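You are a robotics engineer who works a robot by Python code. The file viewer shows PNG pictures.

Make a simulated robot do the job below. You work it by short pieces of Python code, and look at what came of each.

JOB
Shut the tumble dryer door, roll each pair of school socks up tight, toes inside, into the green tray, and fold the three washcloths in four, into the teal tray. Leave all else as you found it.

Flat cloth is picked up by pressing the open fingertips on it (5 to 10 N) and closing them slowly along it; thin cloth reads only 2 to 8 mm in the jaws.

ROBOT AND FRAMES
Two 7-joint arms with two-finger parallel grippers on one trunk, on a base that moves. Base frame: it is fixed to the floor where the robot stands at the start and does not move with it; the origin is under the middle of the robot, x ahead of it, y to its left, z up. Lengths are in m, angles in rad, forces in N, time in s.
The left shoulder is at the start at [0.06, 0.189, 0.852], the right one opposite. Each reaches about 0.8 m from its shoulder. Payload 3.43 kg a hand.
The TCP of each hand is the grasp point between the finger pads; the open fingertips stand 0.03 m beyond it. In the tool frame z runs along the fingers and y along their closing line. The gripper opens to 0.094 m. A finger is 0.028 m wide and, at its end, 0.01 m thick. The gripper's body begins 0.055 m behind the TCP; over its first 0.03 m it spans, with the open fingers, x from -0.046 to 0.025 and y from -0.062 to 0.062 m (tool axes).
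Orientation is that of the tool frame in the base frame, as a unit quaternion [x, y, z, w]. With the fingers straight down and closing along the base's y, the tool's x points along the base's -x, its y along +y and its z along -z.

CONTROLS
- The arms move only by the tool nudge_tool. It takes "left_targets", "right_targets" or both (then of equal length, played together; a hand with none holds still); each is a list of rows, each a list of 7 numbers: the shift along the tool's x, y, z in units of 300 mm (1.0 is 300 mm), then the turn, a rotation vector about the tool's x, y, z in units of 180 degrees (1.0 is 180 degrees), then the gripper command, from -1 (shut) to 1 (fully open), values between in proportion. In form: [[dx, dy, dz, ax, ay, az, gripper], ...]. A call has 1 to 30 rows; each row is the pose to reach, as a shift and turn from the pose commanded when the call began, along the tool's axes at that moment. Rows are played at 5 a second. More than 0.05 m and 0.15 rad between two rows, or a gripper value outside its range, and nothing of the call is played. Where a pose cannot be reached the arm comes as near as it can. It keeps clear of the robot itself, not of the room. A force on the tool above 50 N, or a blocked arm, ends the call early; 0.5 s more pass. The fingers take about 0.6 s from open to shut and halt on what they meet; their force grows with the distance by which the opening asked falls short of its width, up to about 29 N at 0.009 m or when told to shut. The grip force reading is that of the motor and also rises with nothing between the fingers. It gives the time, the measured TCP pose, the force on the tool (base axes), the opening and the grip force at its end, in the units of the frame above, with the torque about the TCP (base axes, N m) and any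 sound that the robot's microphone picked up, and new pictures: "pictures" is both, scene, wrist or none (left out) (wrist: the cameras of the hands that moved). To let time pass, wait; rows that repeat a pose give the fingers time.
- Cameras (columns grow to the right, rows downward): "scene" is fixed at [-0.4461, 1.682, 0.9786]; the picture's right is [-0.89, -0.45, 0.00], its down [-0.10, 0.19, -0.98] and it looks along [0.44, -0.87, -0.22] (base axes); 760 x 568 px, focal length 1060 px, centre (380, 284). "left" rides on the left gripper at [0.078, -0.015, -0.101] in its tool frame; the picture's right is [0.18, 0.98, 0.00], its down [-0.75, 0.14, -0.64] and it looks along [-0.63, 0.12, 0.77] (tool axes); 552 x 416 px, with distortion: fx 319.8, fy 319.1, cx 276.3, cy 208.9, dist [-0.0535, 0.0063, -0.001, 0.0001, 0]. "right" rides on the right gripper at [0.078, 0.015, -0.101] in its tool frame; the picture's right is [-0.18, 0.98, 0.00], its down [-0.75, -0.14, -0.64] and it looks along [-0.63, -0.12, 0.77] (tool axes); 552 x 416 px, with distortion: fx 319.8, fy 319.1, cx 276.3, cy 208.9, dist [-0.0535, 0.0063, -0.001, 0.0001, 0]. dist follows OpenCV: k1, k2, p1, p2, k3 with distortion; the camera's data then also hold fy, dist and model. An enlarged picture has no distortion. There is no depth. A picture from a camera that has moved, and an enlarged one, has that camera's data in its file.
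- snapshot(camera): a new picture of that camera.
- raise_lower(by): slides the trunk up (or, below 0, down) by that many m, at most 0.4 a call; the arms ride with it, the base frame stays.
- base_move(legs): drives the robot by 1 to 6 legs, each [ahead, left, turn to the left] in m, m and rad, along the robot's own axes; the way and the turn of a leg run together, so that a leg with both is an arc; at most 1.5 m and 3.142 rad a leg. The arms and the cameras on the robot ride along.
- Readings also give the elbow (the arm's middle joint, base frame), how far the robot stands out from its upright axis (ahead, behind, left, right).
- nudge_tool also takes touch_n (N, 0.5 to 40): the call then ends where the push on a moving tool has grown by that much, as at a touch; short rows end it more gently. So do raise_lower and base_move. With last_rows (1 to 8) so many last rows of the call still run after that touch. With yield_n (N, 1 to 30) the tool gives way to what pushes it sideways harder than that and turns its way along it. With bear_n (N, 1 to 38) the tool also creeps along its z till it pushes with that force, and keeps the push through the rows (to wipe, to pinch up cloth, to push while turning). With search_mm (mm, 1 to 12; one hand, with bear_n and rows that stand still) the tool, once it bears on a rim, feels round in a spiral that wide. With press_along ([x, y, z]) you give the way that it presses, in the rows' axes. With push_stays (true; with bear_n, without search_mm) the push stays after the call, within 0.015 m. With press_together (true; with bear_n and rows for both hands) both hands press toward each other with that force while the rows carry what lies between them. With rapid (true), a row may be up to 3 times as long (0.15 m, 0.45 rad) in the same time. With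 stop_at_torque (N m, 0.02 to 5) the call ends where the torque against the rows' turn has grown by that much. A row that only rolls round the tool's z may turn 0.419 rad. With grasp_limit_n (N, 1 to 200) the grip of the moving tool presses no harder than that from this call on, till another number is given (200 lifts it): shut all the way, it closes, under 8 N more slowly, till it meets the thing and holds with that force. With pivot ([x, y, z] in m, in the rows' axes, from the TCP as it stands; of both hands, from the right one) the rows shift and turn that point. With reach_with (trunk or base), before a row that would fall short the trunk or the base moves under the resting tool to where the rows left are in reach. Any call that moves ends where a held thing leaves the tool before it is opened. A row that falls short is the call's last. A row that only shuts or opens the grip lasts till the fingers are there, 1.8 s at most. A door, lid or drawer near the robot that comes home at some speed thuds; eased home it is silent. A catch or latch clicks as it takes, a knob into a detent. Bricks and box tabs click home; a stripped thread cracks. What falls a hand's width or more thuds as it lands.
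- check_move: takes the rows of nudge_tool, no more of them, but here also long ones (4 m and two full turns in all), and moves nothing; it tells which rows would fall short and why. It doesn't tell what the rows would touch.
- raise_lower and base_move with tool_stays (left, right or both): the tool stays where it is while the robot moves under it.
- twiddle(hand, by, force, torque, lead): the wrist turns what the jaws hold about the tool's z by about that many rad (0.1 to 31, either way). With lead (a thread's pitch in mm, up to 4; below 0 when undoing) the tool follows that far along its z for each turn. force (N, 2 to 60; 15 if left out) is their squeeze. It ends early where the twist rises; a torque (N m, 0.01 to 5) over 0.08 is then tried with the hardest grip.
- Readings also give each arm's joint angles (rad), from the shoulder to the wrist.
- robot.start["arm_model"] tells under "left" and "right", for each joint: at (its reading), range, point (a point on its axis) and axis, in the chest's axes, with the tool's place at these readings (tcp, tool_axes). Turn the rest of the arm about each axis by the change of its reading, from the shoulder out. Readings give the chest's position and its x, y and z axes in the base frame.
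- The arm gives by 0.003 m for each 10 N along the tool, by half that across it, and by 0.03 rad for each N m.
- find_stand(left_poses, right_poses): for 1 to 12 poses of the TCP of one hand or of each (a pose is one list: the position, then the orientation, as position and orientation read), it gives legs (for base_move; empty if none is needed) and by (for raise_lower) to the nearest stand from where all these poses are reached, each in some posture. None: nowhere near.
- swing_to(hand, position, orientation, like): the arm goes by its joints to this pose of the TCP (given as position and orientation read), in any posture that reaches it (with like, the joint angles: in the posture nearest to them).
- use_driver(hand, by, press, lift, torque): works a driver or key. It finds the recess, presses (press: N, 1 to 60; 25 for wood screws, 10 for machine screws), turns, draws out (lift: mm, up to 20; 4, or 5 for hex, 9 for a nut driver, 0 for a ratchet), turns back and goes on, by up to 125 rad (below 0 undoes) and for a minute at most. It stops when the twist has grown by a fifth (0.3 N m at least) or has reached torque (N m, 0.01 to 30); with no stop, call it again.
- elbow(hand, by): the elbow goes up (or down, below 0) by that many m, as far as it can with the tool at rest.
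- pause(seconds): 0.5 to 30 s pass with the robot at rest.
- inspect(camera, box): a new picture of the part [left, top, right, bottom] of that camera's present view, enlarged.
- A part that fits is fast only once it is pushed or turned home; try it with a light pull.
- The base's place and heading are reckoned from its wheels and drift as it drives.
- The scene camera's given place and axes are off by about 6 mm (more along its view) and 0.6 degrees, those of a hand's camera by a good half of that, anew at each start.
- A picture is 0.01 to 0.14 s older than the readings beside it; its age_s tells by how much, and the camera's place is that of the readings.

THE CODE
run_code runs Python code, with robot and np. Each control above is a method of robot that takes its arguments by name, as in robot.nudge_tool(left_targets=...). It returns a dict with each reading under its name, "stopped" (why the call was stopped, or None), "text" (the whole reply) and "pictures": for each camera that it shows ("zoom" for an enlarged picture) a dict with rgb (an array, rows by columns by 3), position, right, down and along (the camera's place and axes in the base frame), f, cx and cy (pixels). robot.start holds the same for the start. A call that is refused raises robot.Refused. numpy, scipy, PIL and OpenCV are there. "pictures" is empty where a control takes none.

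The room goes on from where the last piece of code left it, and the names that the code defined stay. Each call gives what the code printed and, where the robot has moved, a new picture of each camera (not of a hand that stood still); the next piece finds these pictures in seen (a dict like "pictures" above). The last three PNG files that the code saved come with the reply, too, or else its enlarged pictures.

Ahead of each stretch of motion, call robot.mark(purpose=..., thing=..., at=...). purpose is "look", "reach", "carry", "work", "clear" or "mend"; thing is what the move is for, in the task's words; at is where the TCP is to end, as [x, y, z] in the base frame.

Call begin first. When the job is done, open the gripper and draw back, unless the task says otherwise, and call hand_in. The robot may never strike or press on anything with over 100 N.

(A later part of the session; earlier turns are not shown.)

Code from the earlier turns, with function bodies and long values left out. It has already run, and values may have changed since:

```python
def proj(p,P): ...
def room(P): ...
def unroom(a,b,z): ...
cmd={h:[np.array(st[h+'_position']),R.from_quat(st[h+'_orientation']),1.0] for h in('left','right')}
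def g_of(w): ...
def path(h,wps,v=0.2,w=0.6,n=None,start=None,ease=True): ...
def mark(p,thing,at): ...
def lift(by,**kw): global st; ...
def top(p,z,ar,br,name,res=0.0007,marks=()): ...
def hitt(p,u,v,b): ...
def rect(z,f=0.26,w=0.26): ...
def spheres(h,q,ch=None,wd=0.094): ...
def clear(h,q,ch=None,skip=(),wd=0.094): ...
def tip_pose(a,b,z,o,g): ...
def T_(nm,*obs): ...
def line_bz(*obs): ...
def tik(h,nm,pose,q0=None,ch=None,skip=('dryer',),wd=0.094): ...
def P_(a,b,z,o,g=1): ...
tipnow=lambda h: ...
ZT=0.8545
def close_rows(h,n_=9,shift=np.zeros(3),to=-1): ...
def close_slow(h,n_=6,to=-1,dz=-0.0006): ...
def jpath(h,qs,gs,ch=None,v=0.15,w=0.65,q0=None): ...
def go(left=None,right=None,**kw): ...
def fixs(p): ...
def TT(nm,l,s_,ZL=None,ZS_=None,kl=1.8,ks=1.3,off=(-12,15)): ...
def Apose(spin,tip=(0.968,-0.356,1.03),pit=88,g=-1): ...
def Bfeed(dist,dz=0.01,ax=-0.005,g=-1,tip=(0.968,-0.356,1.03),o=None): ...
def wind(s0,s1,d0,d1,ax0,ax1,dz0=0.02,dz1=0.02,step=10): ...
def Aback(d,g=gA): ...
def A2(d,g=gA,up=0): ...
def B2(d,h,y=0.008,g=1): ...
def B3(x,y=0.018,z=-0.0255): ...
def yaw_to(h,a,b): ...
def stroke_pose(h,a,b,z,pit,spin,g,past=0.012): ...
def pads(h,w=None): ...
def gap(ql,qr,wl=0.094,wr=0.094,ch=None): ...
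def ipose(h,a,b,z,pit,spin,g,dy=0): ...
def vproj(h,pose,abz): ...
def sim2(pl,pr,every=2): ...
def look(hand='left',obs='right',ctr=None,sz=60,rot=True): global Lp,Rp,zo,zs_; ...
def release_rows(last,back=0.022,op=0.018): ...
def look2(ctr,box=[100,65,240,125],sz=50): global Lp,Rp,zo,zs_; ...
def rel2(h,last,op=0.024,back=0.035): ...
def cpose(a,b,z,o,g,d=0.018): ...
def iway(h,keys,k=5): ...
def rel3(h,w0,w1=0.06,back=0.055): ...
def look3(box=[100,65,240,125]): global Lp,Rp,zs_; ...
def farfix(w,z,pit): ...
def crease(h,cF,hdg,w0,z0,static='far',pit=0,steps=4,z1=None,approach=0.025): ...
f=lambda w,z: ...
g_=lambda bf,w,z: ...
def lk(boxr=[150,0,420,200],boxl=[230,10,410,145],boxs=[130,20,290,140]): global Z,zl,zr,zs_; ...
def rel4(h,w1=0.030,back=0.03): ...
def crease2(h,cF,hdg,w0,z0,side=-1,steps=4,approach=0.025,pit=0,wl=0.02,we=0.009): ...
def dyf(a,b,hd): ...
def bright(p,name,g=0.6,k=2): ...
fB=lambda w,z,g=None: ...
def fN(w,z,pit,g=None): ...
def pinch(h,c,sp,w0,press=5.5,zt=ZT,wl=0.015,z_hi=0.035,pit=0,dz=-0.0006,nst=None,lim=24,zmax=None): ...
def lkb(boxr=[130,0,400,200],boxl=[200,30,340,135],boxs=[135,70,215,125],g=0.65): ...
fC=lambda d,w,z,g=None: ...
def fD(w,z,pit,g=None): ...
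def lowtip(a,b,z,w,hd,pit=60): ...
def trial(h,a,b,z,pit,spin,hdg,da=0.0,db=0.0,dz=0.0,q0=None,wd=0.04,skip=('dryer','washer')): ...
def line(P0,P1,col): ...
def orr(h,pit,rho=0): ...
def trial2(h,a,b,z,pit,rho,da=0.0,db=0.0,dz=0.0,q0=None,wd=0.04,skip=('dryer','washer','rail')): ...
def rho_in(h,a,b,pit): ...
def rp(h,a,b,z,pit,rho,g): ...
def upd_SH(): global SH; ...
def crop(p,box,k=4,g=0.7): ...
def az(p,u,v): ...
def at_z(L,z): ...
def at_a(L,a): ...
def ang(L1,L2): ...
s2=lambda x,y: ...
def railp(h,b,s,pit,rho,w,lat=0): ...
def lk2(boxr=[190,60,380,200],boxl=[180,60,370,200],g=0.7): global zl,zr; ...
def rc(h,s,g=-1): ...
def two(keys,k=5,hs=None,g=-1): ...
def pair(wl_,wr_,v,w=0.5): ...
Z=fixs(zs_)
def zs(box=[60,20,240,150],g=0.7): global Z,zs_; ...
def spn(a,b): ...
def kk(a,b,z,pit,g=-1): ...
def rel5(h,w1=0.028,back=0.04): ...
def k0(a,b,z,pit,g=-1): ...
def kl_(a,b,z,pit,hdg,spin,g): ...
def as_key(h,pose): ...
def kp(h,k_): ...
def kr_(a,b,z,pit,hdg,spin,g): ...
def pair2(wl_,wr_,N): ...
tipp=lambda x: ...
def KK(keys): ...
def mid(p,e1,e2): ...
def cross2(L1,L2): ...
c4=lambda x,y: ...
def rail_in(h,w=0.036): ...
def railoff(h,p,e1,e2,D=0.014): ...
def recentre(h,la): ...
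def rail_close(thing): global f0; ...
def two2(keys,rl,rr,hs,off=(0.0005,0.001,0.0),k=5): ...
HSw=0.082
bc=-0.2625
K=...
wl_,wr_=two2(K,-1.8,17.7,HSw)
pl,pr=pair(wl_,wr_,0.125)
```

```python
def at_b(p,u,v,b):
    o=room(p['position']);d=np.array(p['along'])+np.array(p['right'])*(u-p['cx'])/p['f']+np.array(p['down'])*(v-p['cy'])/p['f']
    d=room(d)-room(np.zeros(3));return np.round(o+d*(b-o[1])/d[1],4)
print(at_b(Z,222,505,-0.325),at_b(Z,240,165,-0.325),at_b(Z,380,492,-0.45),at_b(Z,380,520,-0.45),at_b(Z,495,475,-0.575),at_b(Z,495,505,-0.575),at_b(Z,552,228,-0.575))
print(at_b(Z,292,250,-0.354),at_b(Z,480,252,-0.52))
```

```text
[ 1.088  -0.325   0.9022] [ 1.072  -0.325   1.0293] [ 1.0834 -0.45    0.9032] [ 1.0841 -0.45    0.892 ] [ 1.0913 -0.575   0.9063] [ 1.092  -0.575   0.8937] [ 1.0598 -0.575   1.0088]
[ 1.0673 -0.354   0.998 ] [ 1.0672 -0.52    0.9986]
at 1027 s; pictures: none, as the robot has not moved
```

```python
bc=-0.45
K=[(1.076,bc,0.972,42),(1.062,bc,0.950,43),(1.036,bc,0.929,45),(1.002,bc,0.903,48),(0.978,bc,0.885,50),(0.958,bc,0.8725,53)]
wl_,wr_=two2(K,-1.8,17.7,HSw); pl,pr=pair(wl_,wr_,0.075)
print(len(pl))
sim2(pl,pr,2)
# lowest finger corner at the end
for h,x in(('left',pl[-1]),('right',pr[-1])):
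    pts=[x[0]+x[1].apply([sx*0.014,sy*0.014,0.03]) for sx in(-1,1) for sy in(-1,1)]
    print(h,min(p[2] for p in pts))
```

```text
15
0 [-0.4   1.02  0.06  1.63  0.85 -0.4  -2.08] 0.0 [ 0.05  0.88  0.3   1.6  -0.76 -0.5  -0.91] 0.0 (0.097, 'body', 'body') {'bottle': (0.044, 'fing')} {}
2 [-0.4   1.06  0.07  1.59  0.85 -0.39 -2.08] 0.0 [ 0.05  0.93  0.3   1.57 -0.77 -0.5  -0.91] 0.0 (0.097, 'body', 'body') {'bottle': (0.045, 'fing')} {}
4 [-0.41  1.08  0.13  1.6   0.73 -0.47 -1.93] 0.0 [ 0.05  0.94  0.36  1.57 -0.66 -0.58 -1.03] 0.0 (0.097, 'body', 'body') {} {}
6 [-0.44  1.08  0.2   1.64  0.63 -0.59 -1.79] 0.0 [ 0.06  0.94  0.44  1.6  -0.56 -0.69 -1.16] 0.0 (0.097, 'body', 'body') {} {}
8 [-0.48  1.1   0.26  1.67  0.58 -0.73 -1.68] 0.0 [ 0.06  0.97  0.51  1.63 -0.48 -0.83 -1.27] 0.0 (0.097, 'body', 'body') {} {}
10 [-0.51  1.13  0.31  1.69  0.56 -0.84 -1.61] 0.0 [ 0.07  1.    0.57  1.63 -0.44 -0.95 -1.35] 0.0 (0.097, 'body', 'body') {} {}
12 [-0.55  1.16  0.34  1.69  0.56 -0.93 -1.56] 0.0 [ 0.07  1.03  0.62  1.63 -0.42 -1.05 -1.4 ] 0.0 (0.097, 'body', 'body') {} {}
14 [-0.58  1.2   0.38  1.69  0.57 -1.03 -1.51] 0.0 [ 0.08  1.07  0.66  1.62 -0.4  -1.16 -1.45] 0.0 (0.097, 'body', 'body') {} {}
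left 0.8600544543255124
right 0.8597574995689399
at 1027 s; pictures: none, as the robot has not moved
```

```python
mark('work','white washcloth',pr[-1][0])
r=go(left=pl,right=pr)
print(tipnow('left'),tipnow('right'))
zs([60,40,240,175])
```

```text
t=1030.6 stopped=None
 left: room[ 0.9337 -0.3689  0.891 ] F[0.9 0.3 2.4] w=0.0102 gf=16.3 q[-0.58  1.18  0.42  1.66  0.58 -1.02 -1.52]
 right: room[ 0.9359 -0.5412  0.8912] F[-1.9 -0.2 -0.9] w=0.006 gf=18.4 q[ 0.07  1.11  0.6   1.67 -0.4  -1.18 -1.45]
 | left joints allow a turn about the tool's z of: [1.396, -4.538] | right joints allow a turn about the tool's z of: [4.363, -1.571] | stops so far: 1
[ 0.9576 -0.3679  0.8729] [ 0.9588 -0.5322  0.8741]
at 1031 s; pictures: scene, right, left, z.png
```

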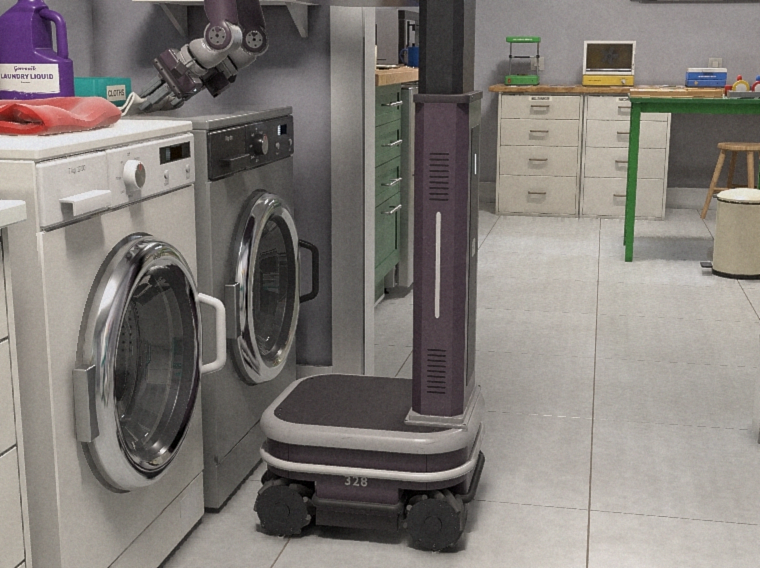

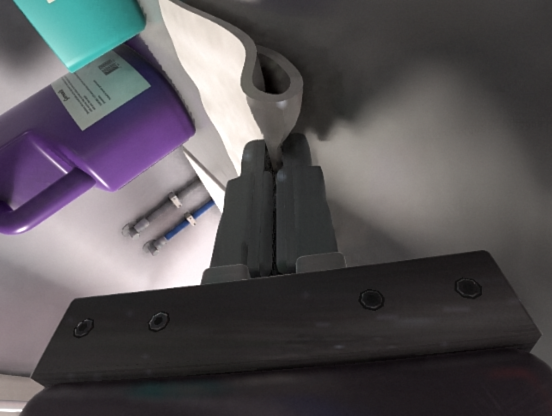

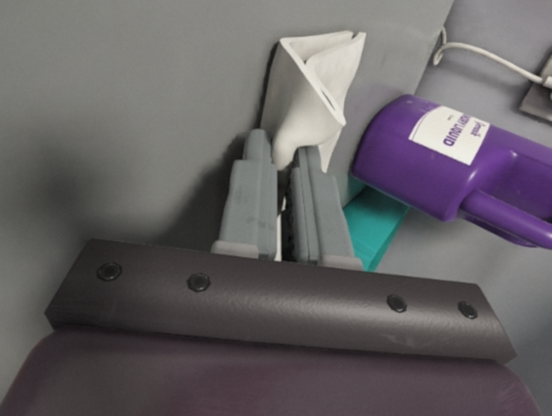

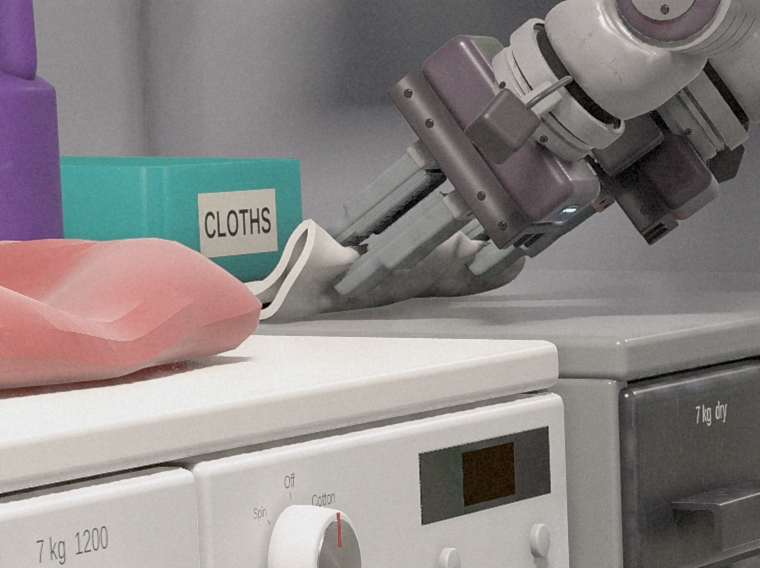

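```python
pl0=rel4('left',0.026,0.036);pr0=rel4('right',0.026,0.036)
print(len(pl0),len(pr0),as_key('left',pl0[-1]),as_key('right',pr0[-1]))
print(as_key('left',rp('left',1.0,-0.165,1.33,42,-1.5,0)))
```

```text
12 12 [np.float64(0.9242474018596669), np.float64(-0.3695334612237184), np.float64(0.9040870373454495), np.float64(53.02130150310509), np.float64(-91.35592100013332), -0.44680851063829785, np.float64(24.01563189965515)] [np.float64(0.928001751797597), np.float64(-0.5464719804191888), np.float64(0.9060870373454494), np.float64(55.01751555596863), np.float64(77.09592956584476), -0.44680851063829785, np.float64(16.787906769368465)]
[np.float64(1.0), np.float64(-0.16499999999999998), np.float64(1.33), np.float64(42.02180097437481), np.float64(-91.66525942095778), 0, np.float64(-2.453853855844782)]
at 1031 s; pictures: none, as the robot has not moved
```

```python
kl0=as_key('left',pl0[-1]);kr0=as_key('right',pr0[-1]);G=g_of(0.056);GL=g_of(0.05)
KL=[kl0,[0.925,-0.345,0.96,51,-91,g_of(0.035),19],[0.955,-0.25,1.06,47,-91,GL,6],[0.98,-0.185,1.14,45,-91,GL,0.5],[0.99,-0.168,1.2,44,-91,GL,0]]
KR=[kr0,[0.93,-0.542,0.945,46,66,g_of(0.035),12],[0.948,-0.52,0.972,28,36,g_of(0.045),5],[0.972,-0.478,0.968,10,4,G,1],k0(0.985,-0.45,0.955,0,G)]
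pl1=path('left',iway('left',KL)[1:],v=0.18,start=pl0[-1]);pr1=path('right',iway('right',KR)[1:],v=0.15,w=0.65,start=pr0[-1])
print(len(pl1),len(pr1))
sim2(pl0+pl1,pr0+pr1,2)
```

```text
13 18
0 [-0.58  1.17  0.42  1.66  0.57 -1.01 -1.52] 0.0 [ 0.07  1.1   0.59  1.67 -0.4  -1.16 -1.45] 0.0 (0.097, 'body', 'body') {} {}
2 [-0.57  1.16  0.41  1.66  0.57 -1.01 -1.53] 0.0 [ 0.07  1.09  0.58  1.67 -0.4  -1.15 -1.44] 0.0 (0.097, 'body', 'body') {} {}
4 [-0.58  1.16  0.42  1.67  0.58 -1.02 -1.52] 0.0 [ 0.08  1.09  0.59  1.68 -0.41 -1.16 -1.45] 0.0 (0.099, 'body', 'body') {} {}
6 [-0.61  1.15  0.44  1.7   0.59 -1.05 -1.49] 0.0 [ 0.1   1.08  0.61  1.71 -0.42 -1.2  -1.48] 0.0 (0.103, 'body', 'body') {} {}
8 [-0.64  1.12  0.46  1.75  0.61 -1.08 -1.46] 0.0 [ 0.14  1.05  0.64  1.76 -0.44 -1.24 -1.51] 0.0 (0.109, 'body', 'body') {} {}
10 [-0.65  1.07  0.47  1.79  0.61 -1.08 -1.46] 0.0 [ 0.14  1.01  0.65  1.8  -0.45 -1.24 -1.51] 0.0 (0.11, 'body', 'body') {} {}
12 [-0.62  0.98  0.47  1.88  0.58 -1.06 -1.46] 0.0 [ 0.11  0.91  0.63  1.89 -0.4  -1.18 -1.45] 0.0 (0.111, 'body', 'body') {} {}
14 [-0.53  0.82  0.47  2.02  0.48 -1.03 -1.49] 0.0 [ 0.05  0.81  0.58  1.98 -0.31 -1.04 -1.28] 0.0 (0.123, 'body', 'body') {} {}
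16 [-0.36  0.65  0.43  2.15  0.33 -0.93 -1.55] 0.0 [-0.01  0.73  0.5   2.02 -0.24 -0.85 -1.09] 0.0 (0.152, 'body', 'body') {} {}
18 [-0.16  0.49  0.34  2.22  0.18 -0.73 -1.61] 0.0 [-0.07  0.69  0.41  2.03 -0.18 -0.6  -0.84] 0.0 (0.187, 'body', 'body') {} {}
20 [-0.01  0.38  0.23  2.23  0.06 -0.49 -1.61] 0.0 [-0.12  0.7   0.32  1.97 -0.15 -0.33 -0.57] 0.0 (0.216, 'body', 'body') {} {}
22 [ 0.06  0.3   0.14  2.19  0.   -0.27 -1.59] 0.0 [-0.17  0.8   0.14  1.91 -0.3  -0.06 -0.14] 0.0 (0.232, 'body', 'body') {} {}
24 [ 0.08  0.25  0.07  2.16 -0.04 -0.1  -1.55] 0.0 [-0.21  0.96 -0.09  1.86  0.02  0.19 -0.2 ] 0.0 (0.235, 'body', 'wrist') {} {}
26 [ 0.08  0.25  0.07  2.16 -0.04 -0.1  -1.55] 0.0 [-0.24  1.04 -0.14  1.71 -0.    0.41  0.03] 0.0 (0.22, 'body', 'fore') {} {}
28 [ 0.08  0.25  0.07  2.16 -0.04 -0.1  -1.55] 0.0 [-0.26  1.13 -0.17  1.57 -0.    0.58  0.2 ] 0.0 (0.208, 'body', 'fore') {} {}
29 [ 0.08  0.25  0.07  2.16 -0.04 -0.1  -1.55] 0.0 [-0.28  1.18 -0.18  1.49 -0.    0.65  0.28] 0.0 (0.202, 'body', 'fore') {} {}
at 1031 s; pictures: none, as the robot has not moved
```

```python
KL[-1]=[0.99,-0.172,1.2,44,-90,GL,0];KL[-2]=[0.98,-0.188,1.14,45,-90.3,GL,0]
KR=[kr0,[0.93,-0.542,0.945,46,66,g_of(0.035),9],[0.948,-0.52,0.972,28,36,g_of(0.045),0],[0.972,-0.478,0.968,10,4,G,0],k0(0.985,-0.45,0.955,0,G)]
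pl1=path('left',iway('left',KL)[1:],v=0.16,start=pl0[-1]);pr1=path('right',iway('right',KR)[1:],v=0.15,w=0.65,start=pr0[-1])
mark('clear','white washcloth',pr1[-1][0])
r=go(left=pl0+pl1,right=pr0+pr1,grasp_limit_n=200)
print(tipnow('left'),tipnow('right'))
P=robot.snapshot(camera='right')['pictures']['right']
top(P,ZT+0.007,(0.9,1.13),(-0.62,-0.28),'top.png',0.0005)
zs([60,40,240,175])
```

```text
t=1037.8 stopped=None
 left: room[ 0.9694 -0.1736  1.2225] F[-0.1  0.3  1.6] w=0.0495 gf=0.0 q[ 0.07  0.18  0.19  2.1  -0.02 -0.1  -1.55]
 right: room[ 0.9854 -0.45    0.9854] F[0.1 0.2 0.7] w=0.0561 gf=0.1 q[-0.27  1.12 -0.08  1.45  0.    0.64  0.28]
 | left joints allow a turn about the tool's z of: [1.396, -6.283] | right joints allow a turn about the tool's z of: [2.618, -3.142] | stops so far: 1
[ 0.9902 -0.1722  1.201 ] [ 0.9856 -0.45    0.9554]
at 1038 s; pictures: scene, right, left, top.png, z.png
```

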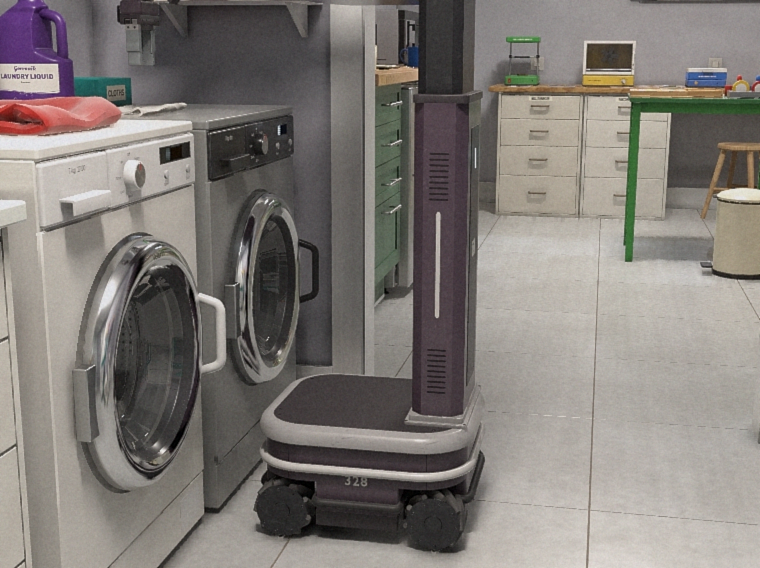

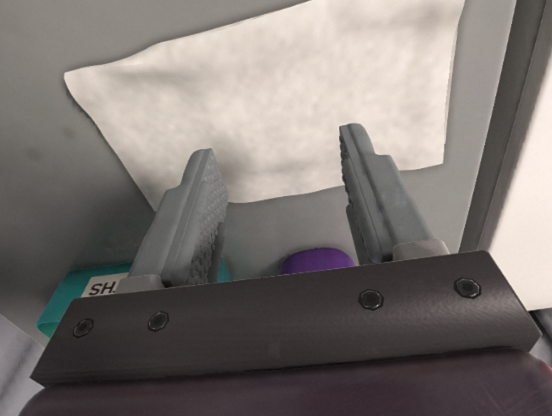

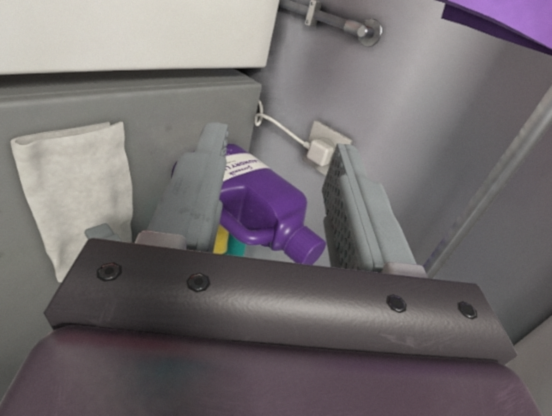

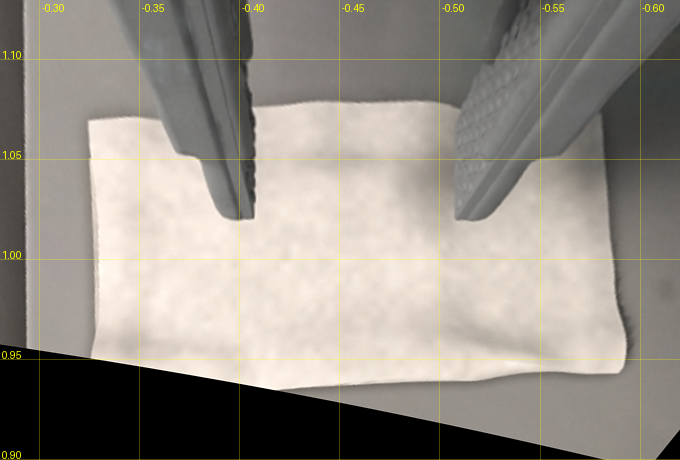

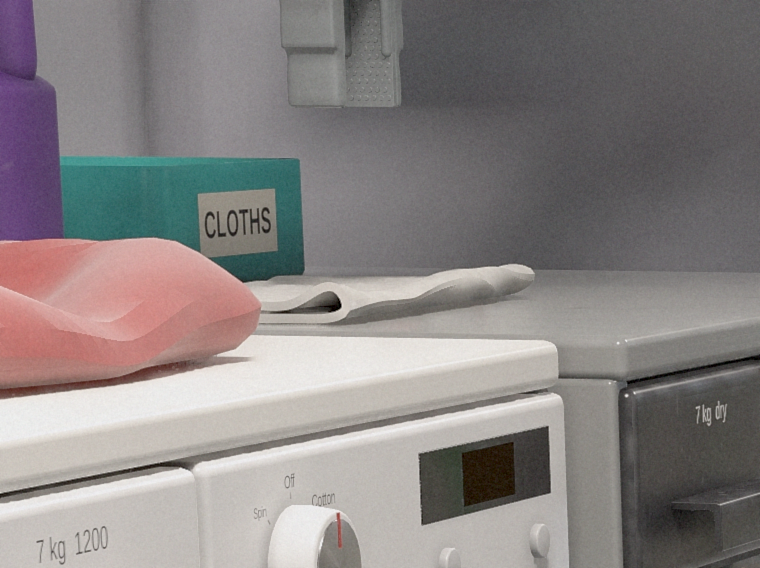

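```python
PW=P
c=(1.012,-0.448)
mark('reach','white washcloth',unroom(c[0],c[1],ZT+0.032))
r=lift(-0.13,tool_stays='right');upd_SH()
sp=-yaw_to('right',*c);G=g_of(0.056)
pr=path('right',[ipose('right',*c,ZT+0.037,0,sp,G),ipose('right',*c,ZT,0,sp,G)],v=0.09)
sim2(None,pr,2)
```

```text
t=1040.2 stopped=None
 left: room[ 0.9688 -0.1737  1.0929] F[0.  0.3 1.8] w=0.0495 gf=0.0 q[ 0.07  0.18  0.18  2.1  -0.02 -0.09 -1.55]
 right: room[ 0.9853 -0.45    0.9859] F[ 0.1 -0.4  0.6] w=0.0561 gf=0.1 q[-0.27  0.88 -0.14  1.5  -0.    0.89  0.29]
 | stops so far: 1
[0.5413, -0.2606, 1.1371] [-0.71, 0.28]
{'left': array([ 0.5119, -0.205 ]), 'right': array([ 0.5125, -0.5826])}
0 [ 0.07  0.18  0.18  2.1  -0.02 -0.09 -1.55] 0 [-0.27  0.93 -0.15  1.46 -0.    0.9   0.28] 0.0 (0.183, 'body', 'body') {} {}
2 [ 0.07  0.18  0.18  2.1  -0.02 -0.09 -1.55] 0 [-0.26  1.02 -0.14  1.37 -0.    0.89  0.27] 0.0 (0.19, 'body', 'wrist') {} {}
4 [ 0.07  0.18  0.18  2.1  -0.02 -0.09 -1.55] 0 [-0.26  1.1  -0.13  1.33  0.    0.84  0.26] 0.0 (0.196, 'body', 'fore') {} {}
6 [ 0.07  0.18  0.18  2.1  -0.02 -0.09 -1.55] 0 [-0.26  1.15 -0.11  1.31  0.    0.8   0.26] 0.0 (0.199, 'body', 'fore') {} {}
at 1040 s; pictures: scene, left
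```

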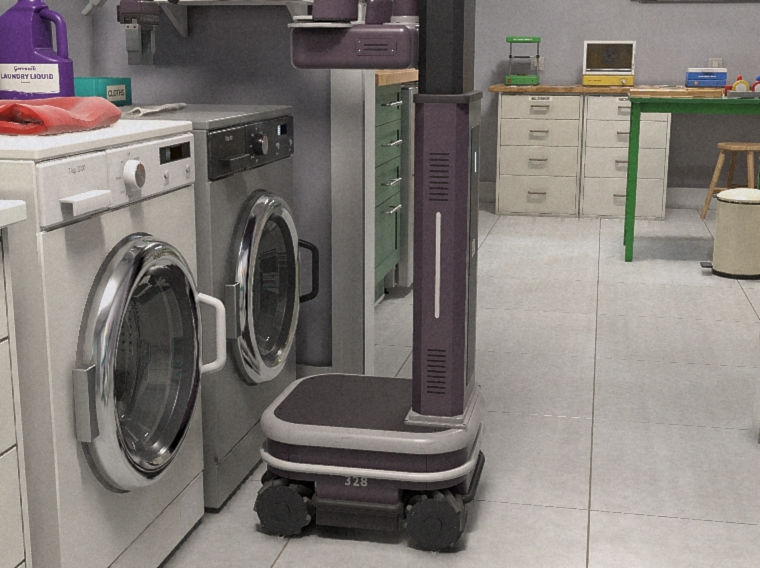

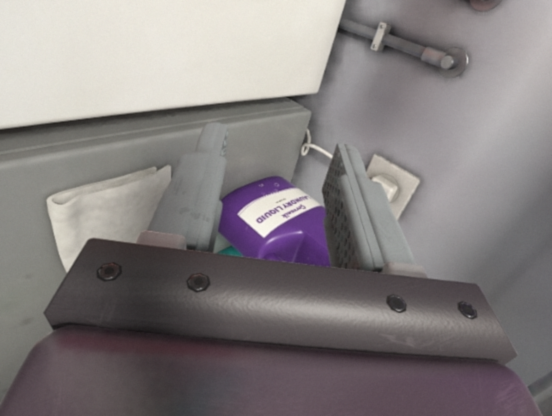

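```python
r=pinch('right',c,sp,0.056,press=5.5,zt=ZT+0.002,wl=0.022,lim=24,zmax=ZT+0.014)
print(tipnow('right'))
zs([90,70,210,160])
```

```text
touch [ 1.012  -0.4479  0.8602] [0.2, -0.4, 3.0] True
t=1047.1 stopped=None
 left: room[ 0.9688 -0.1736  1.0927] F[0.  0.4 2. ] w=0.0495 gf=0.1 q[ 0.07  0.18  0.18  2.1  -0.02 -0.1  -1.55]
 right: room[ 1.0122 -0.4478  0.8904] F[ 1.  -0.3  5.2] w=0.009 gf=22.8 q[-0.26  1.13 -0.1   1.3  -0.    0.81  0.26]
 | right joints allow a turn about the tool's z of: [2.618, -3.142] | stops so far: 1
[ 1.0121 -0.4478  0.8604]
at 1047 s; pictures: scene, right, z.png
```

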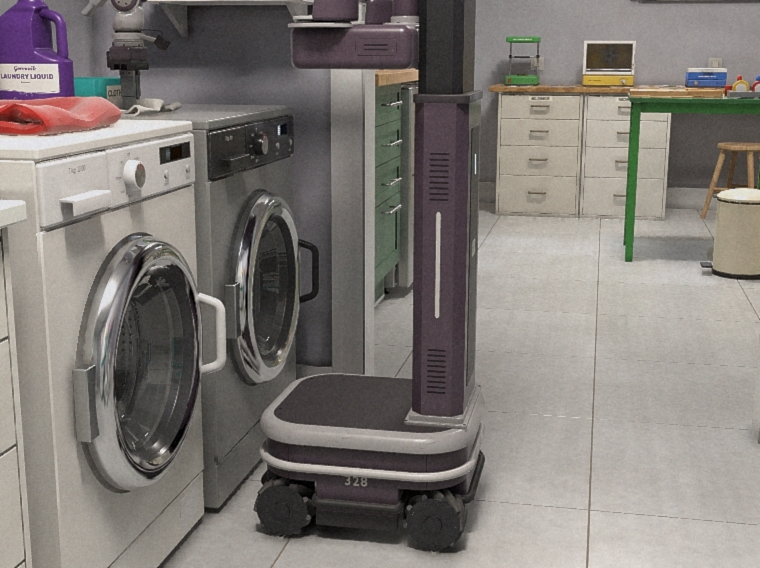

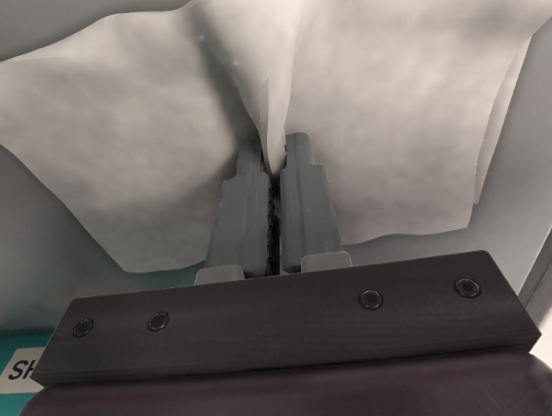

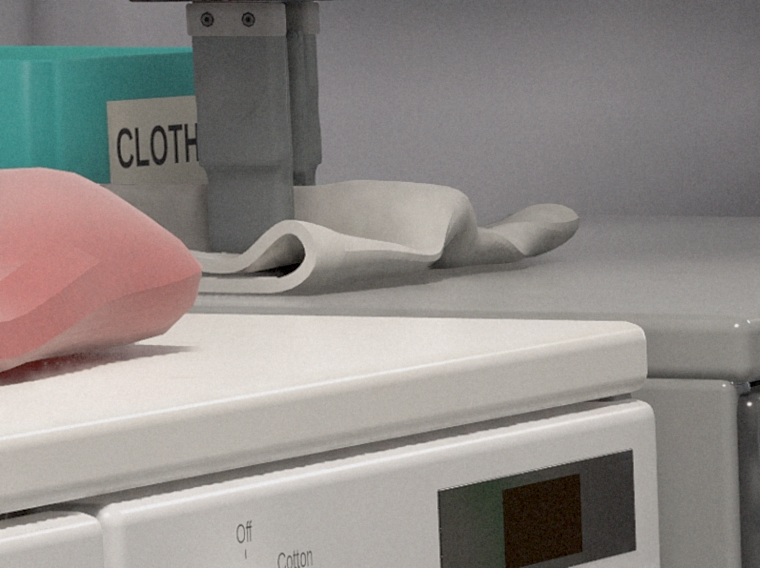

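```python
P=robot.snapshot(camera='right')['pictures']['right']
top(P,ZT+0.007,(0.9,1.13),(-0.62,-0.28),'top.png',0.0005)
zr=robot.inspect(camera='right',box=[190,60,380,200])['pictures']['zoom'];bright(zr,'zr.png',1.0,2)
zl=robot.inspect(camera='left',box=[0,130,200,280])['pictures']['zoom'];bright(zl,'zl.png',1.0,2)
```

```text
at 1047 s; pictures: top.png, zr.png, zl.png
```

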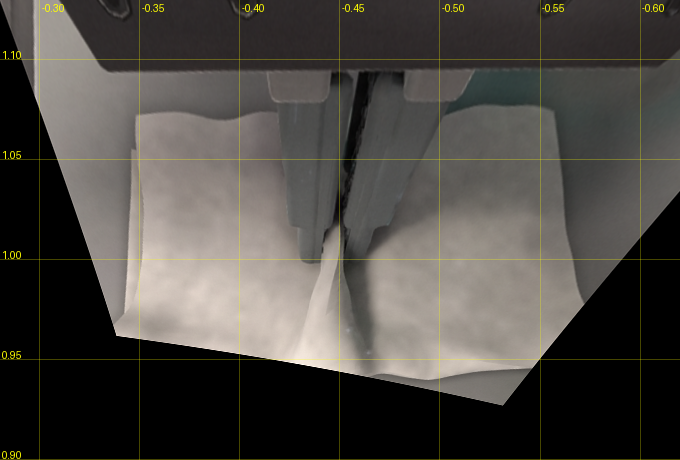

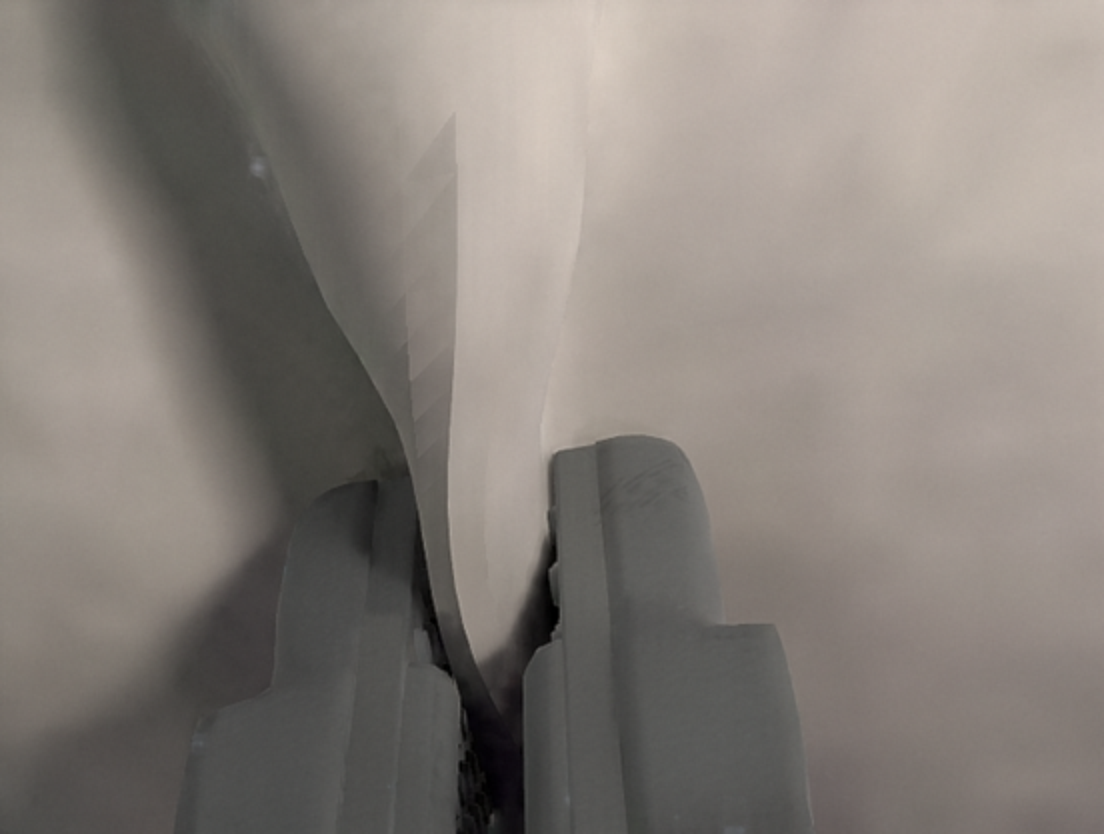

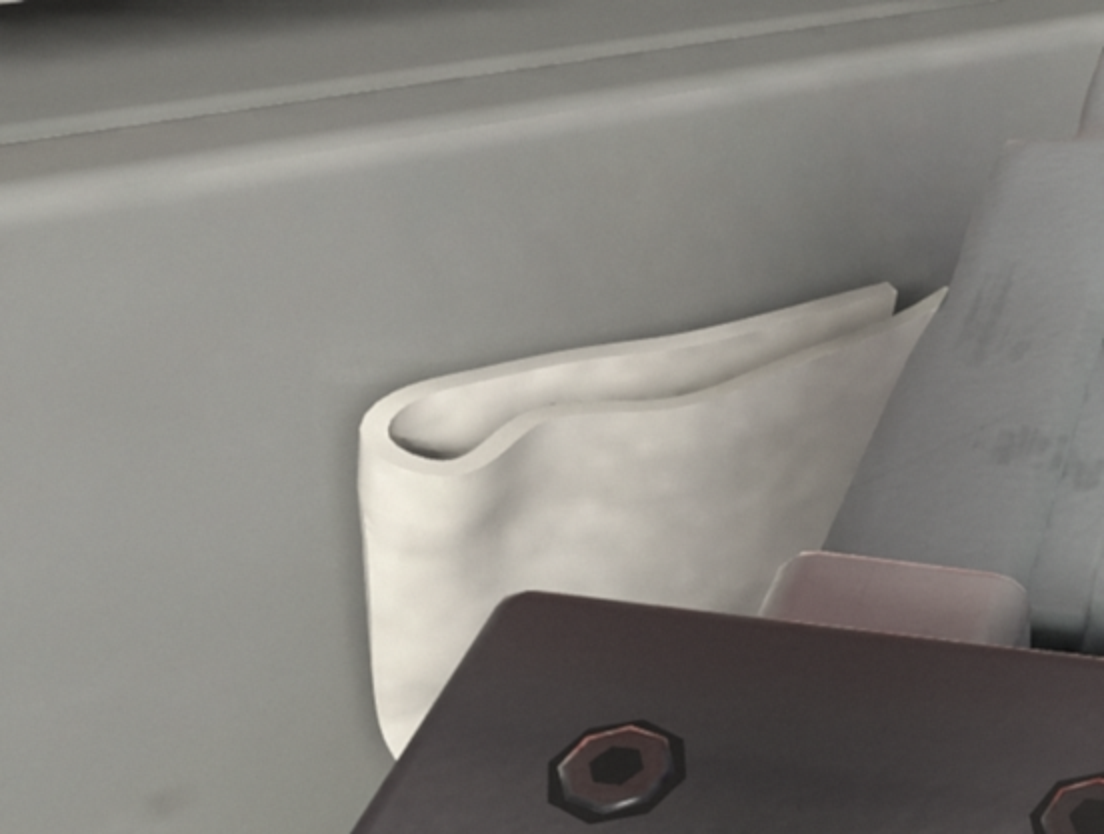

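```python
K=[as_key('right',cmd['right']),k0(c[0],c[1],0.90,0),k0(c[0],c[1],0.95,1),k0(c[0]-0.002,c[1],0.998,5)]
print(np.round(np.array(K,float),3))
pr=path('right',iway('right',K)[1:],v=0.08)
sim2(None,pr,3)
mark('work','white washcloth',pr[-1][0])
r=go(right=pr)
zs([70,20,230,140])
zl=robot.inspect(camera='left',box=[0,130,300,355])['pictures']['zoom'];bright(zl,'zl.png',1.0,1)
```

```text
[[  1.012  -0.448   0.86    0.    -14.95   -1.      0.   ]
 [  1.012  -0.448   0.9     0.    -15.088  -1.      0.   ]
 [  1.012  -0.448   0.95    1.    -15.088  -1.      0.   ]
 [  1.01   -0.448   0.998   5.    -15.145  -1.      0.   ]]
0 [ 0.07  0.18  0.18  2.1  -0.02 -0.1  -1.55] 0 [-0.26  1.11 -0.1   1.31  0.    0.82  0.26] 0.0 (0.198, 'body', 'fore') {} {}
3 [ 0.07  0.18  0.18  2.1  -0.02 -0.1  -1.55] 0 [-0.26  1.04 -0.13  1.33  0.    0.9   0.26] 0.0 (0.191, 'body', 'wrist') {} {}
6 [ 0.07  0.18  0.18  2.1  -0.02 -0.1  -1.55] 0 [-0.26  0.95 -0.16  1.37  0.    0.96  0.26] 0.0 (0.182, 'body', 'body') {} {}
9 [ 0.07  0.18  0.18  2.1  -0.02 -0.1  -1.55] 0 [-0.26  0.85 -0.17  1.44  0.    0.93  0.26] 0.0 (0.175, 'body', 'body') {} {}
t=1049.4 stopped=None
 left: room[ 0.9688 -0.1736  1.0927] F[0.  0.4 2. ] w=0.0495 gf=0.0 q[ 0.07  0.18  0.18  2.1  -0.02 -0.1  -1.55]
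 right: room[ 1.0075 -0.4493  1.0277] F[ 0.  -0.2  0.2] w=0.0087 gf=23.1 q[-0.26  0.84 -0.14  1.42  0.01  0.94  0.26]
 | right joints allow a turn about the tool's z of: [2.618, -3.142] | stops so far: 1
at 1052 s; pictures: scene, right, z.png, zl.png
```

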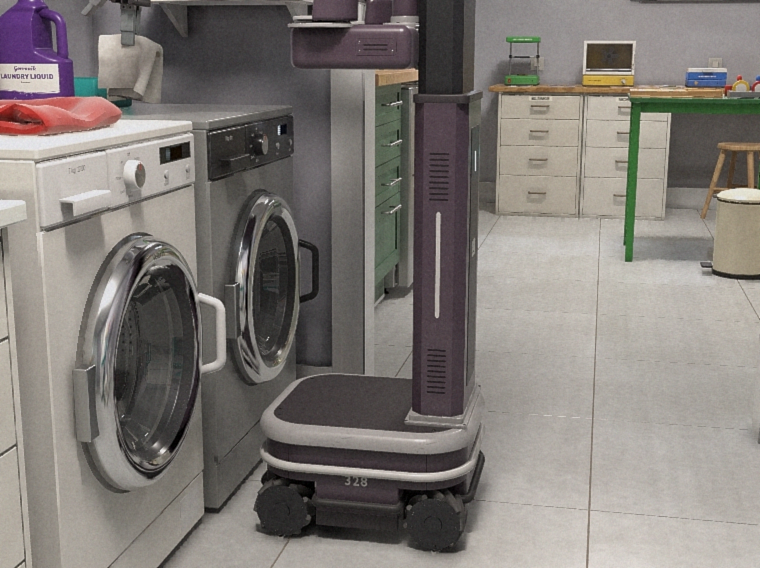

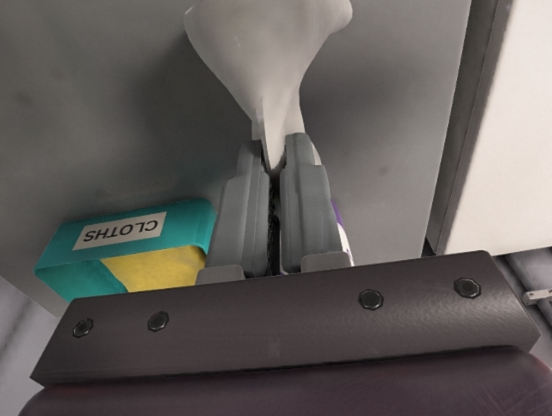

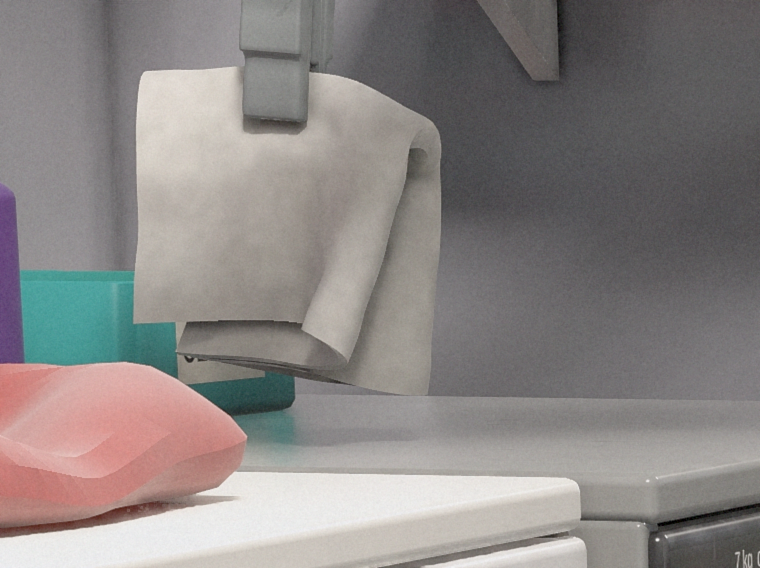

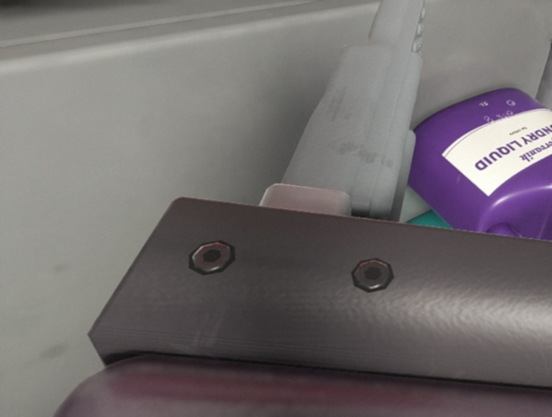

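```python
for nm,u,v,b in[('tip',275,120,-0.433),('Lout far corner',135,322,-0.44),('top far',142,72,-0.445),('inner corner',178,353,-0.452),('R near corner',428,393,-0.49),('L near',345,368,-0.41),('L near2',303,325,-0.405)]:
    print(nm,at_b(Z,u,v,b))
P=robot.snapshot(camera='right')['pictures']['right']
zr=robot.inspect(camera='right',box=[20,180,230,330])['pictures']['zoom'];bright(zr,'zr.png',1.0,2)
K=[as_key('right',cmd['right']),[1.005,-0.49,1.005,8,8,-1,0],[1.012,-0.555,1.008,16,46,-1,0],[1.03,-0.603,1.008,24,76,-1,0],kk(1.06,-0.626,1.005,32)]
pr=path('right',iway('right',K)[1:],v=0.11,w=0.5)
print(len(pr));sim2(None,pr,2)
```

```text
tip [ 1.005  -0.433   1.0003]
Lout far corner [ 1.0822 -0.44    0.9098]
top far [ 1.0744 -0.445   1.022 ]
inner corner [ 1.0675 -0.452   0.8954]
R near corner [ 0.9613 -0.49    0.8763]
L near [ 0.9666 -0.41    0.8908]
L near2 [ 0.9836 -0.405   0.91  ]
20
0 [ 0.07  0.18  0.18  2.1  -0.02 -0.1  -1.55] 0 [-0.25  0.88 -0.21  1.46  0.    0.96  0.22] 0.007 (0.179, 'body', 'body') {} {}
2 [ 0.07  0.18  0.18  2.1  -0.02 -0.1  -1.55] 0 [-0.23  0.85 -0.21  1.49  0.    0.94  0.08] 0.0 (0.192, 'body', 'body') {} {}
4 [ 0.07  0.18  0.18  2.1  -0.02 -0.1  -1.55] 0 [-0.19  0.79 -0.2   1.59 -0.    0.84 -0.1 ] 0.0 (0.206, 'body', 'body') {} {}
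6 [ 0.07  0.18  0.18  2.1  -0.02 -0.1  -1.55] 0 [-0.15  0.74 -0.18  1.66 -0.    0.74 -0.33] 0.0 (0.223, 'body', 'body') {} {}
8 [ 0.07  0.18  0.18  2.1  -0.02 -0.1  -1.55] 0 [-0.1   0.7  -0.17  1.72 -0.    0.66 -0.58] 0.0 (0.244, 'body', 'body') {} {}
10 [ 0.07  0.18  0.18  2.1  -0.02 -0.1  -1.55] 0 [-0.05  0.67 -0.16  1.77 -0.    0.57 -0.84] 0.0 (0.257, 'up1', 'up1') {} {}
12 [ 0.07  0.18  0.18  2.1  -0.02 -0.1  -1.55] 0 [ 0.    0.65 -0.15  1.81 -0.    0.48 -1.09] 0.0 (0.258, 'up1', 'up1') {} {}
14 [ 0.07  0.18  0.18  2.1  -0.02 -0.1  -1.55] 0 [ 0.04  0.65 -0.14  1.83 -0.    0.39 -1.3 ] 0.0 (0.258, 'up1', 'up1') {} {}
16 [ 0.07  0.18  0.18  2.1  -0.02 -0.1  -1.55] 0 [ 0.06  0.65 -0.13  1.83 -0.    0.31 -1.46] 0.0 (0.258, 'up1', 'up1') {} {'shelf': (0.042, 'cam')}
18 [ 0.07  0.18  0.18  2.1  -0.02 -0.1  -1.55] 0 [ 0.08  0.67 -0.12  1.83 -0.    0.24 -1.59] 0.0 (0.258, 'up1', 'up1') {} {'shelf': (0.031, 'cam')}
19 [ 0.07  0.18  0.18  2.1  -0.02 -0.1  -1.55] 0 [ 0.08  0.68 -0.12  1.82 -0.    0.2  -1.65] 0.0 (0.258, 'up1', 'up1') {} {'shelf': (0.028, 'cam')}
at 1052 s; pictures: zr.png
```

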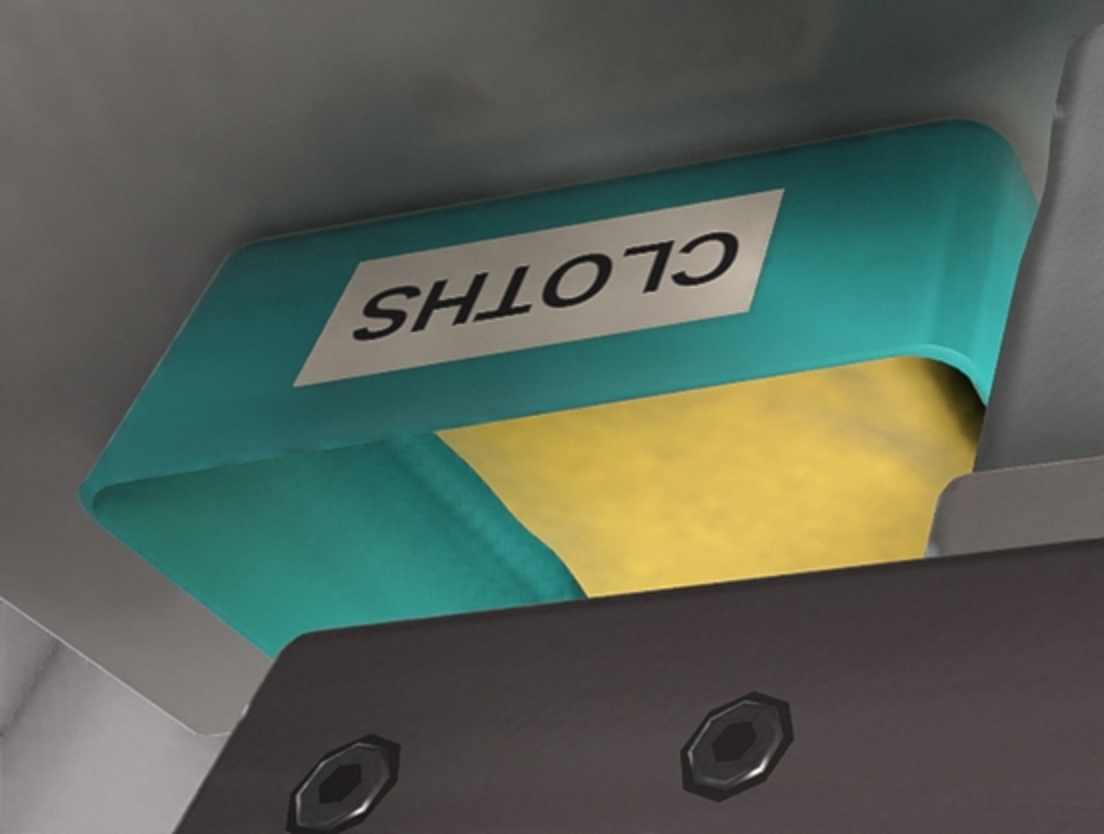

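```python
K=[as_key('right',cmd['right']),[1.002,-0.49,1.005,10,8,-1,0],[1.01,-0.555,1.008,17,46,-1,0],[1.03,-0.603,1.008,24,76,-1,0],kk(1.06,-0.626,1.005,32)]
pr=path('right',iway('right',K)[1:],v=0.11,w=0.5)
mark('carry','white washcloth',pr[-1][0])
r=go(right=pr)
zs([70,20,230,140])
```

```text
NOT PLAYED: right hand would fall short: row 1 (row 1: joint 6 at its end (1 is at the shoulder); short by 0.004 m and 0.035 rad; another posture of the arm reaches the last pose; with reach_with the robot looks for a place from which the rows are in reach)
at 1052 s; pictures: scene, z.png
```

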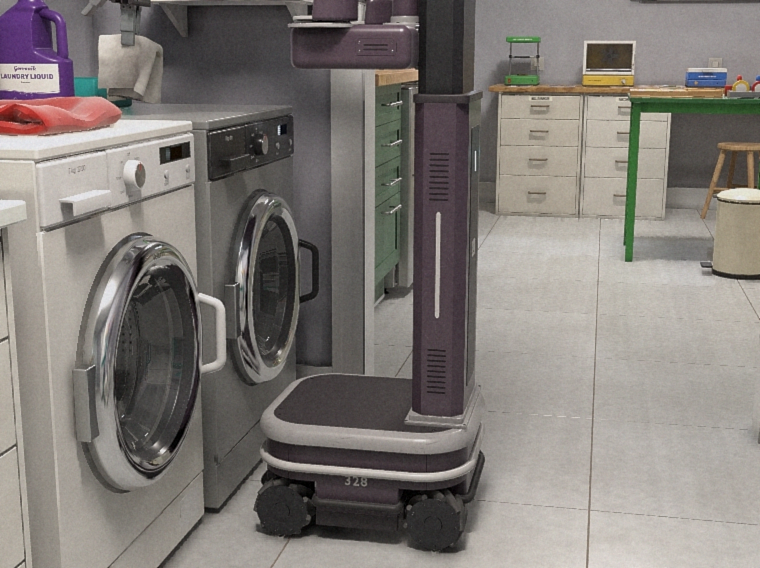

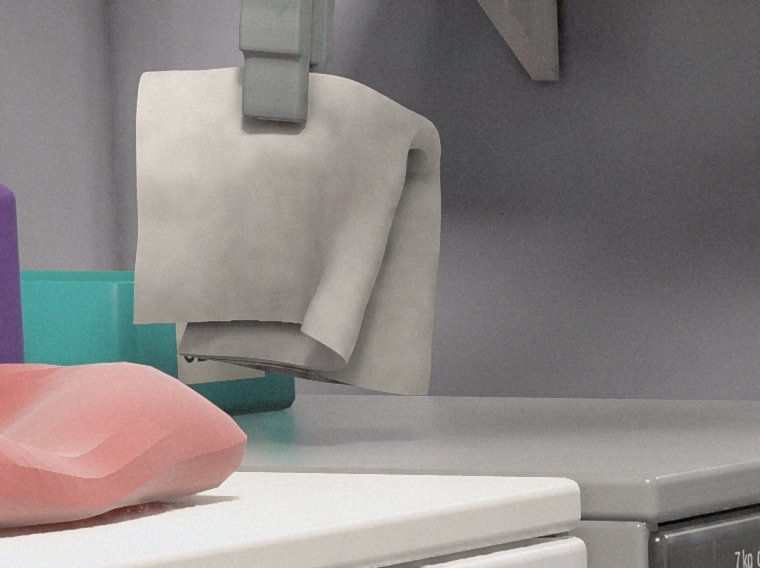

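```python
K[0]=k0(c[0]-0.002,c[1],0.998,5.2)
pr=path('right',iway('right',K)[1:],v=0.11,w=0.5)
mark('carry','white washcloth',pr[-1][0])
r=go(right=pr)
zs([70,20,230,140])
```

```text
t=1056.8 stopped=None
 left: room[ 0.9689 -0.1743  1.0928] F[-0.3  0.4  1.9] w=0.0495 gf=0.2 q[ 0.07  0.18  0.18  2.1  -0.02 -0.1  -1.55]
 right: room[ 1.0448 -0.6264  1.028 ] F[-1.3 -0.3 -0.9] w=0.0087 gf=22.5 q[ 0.08  0.62  0.01  1.75  0.02  0.22 -1.67]
 | right joints allow a turn about the tool's z of: [4.712, -1.396] | stops so far: 1
at 1058 s; pictures: scene, right, z.png
```

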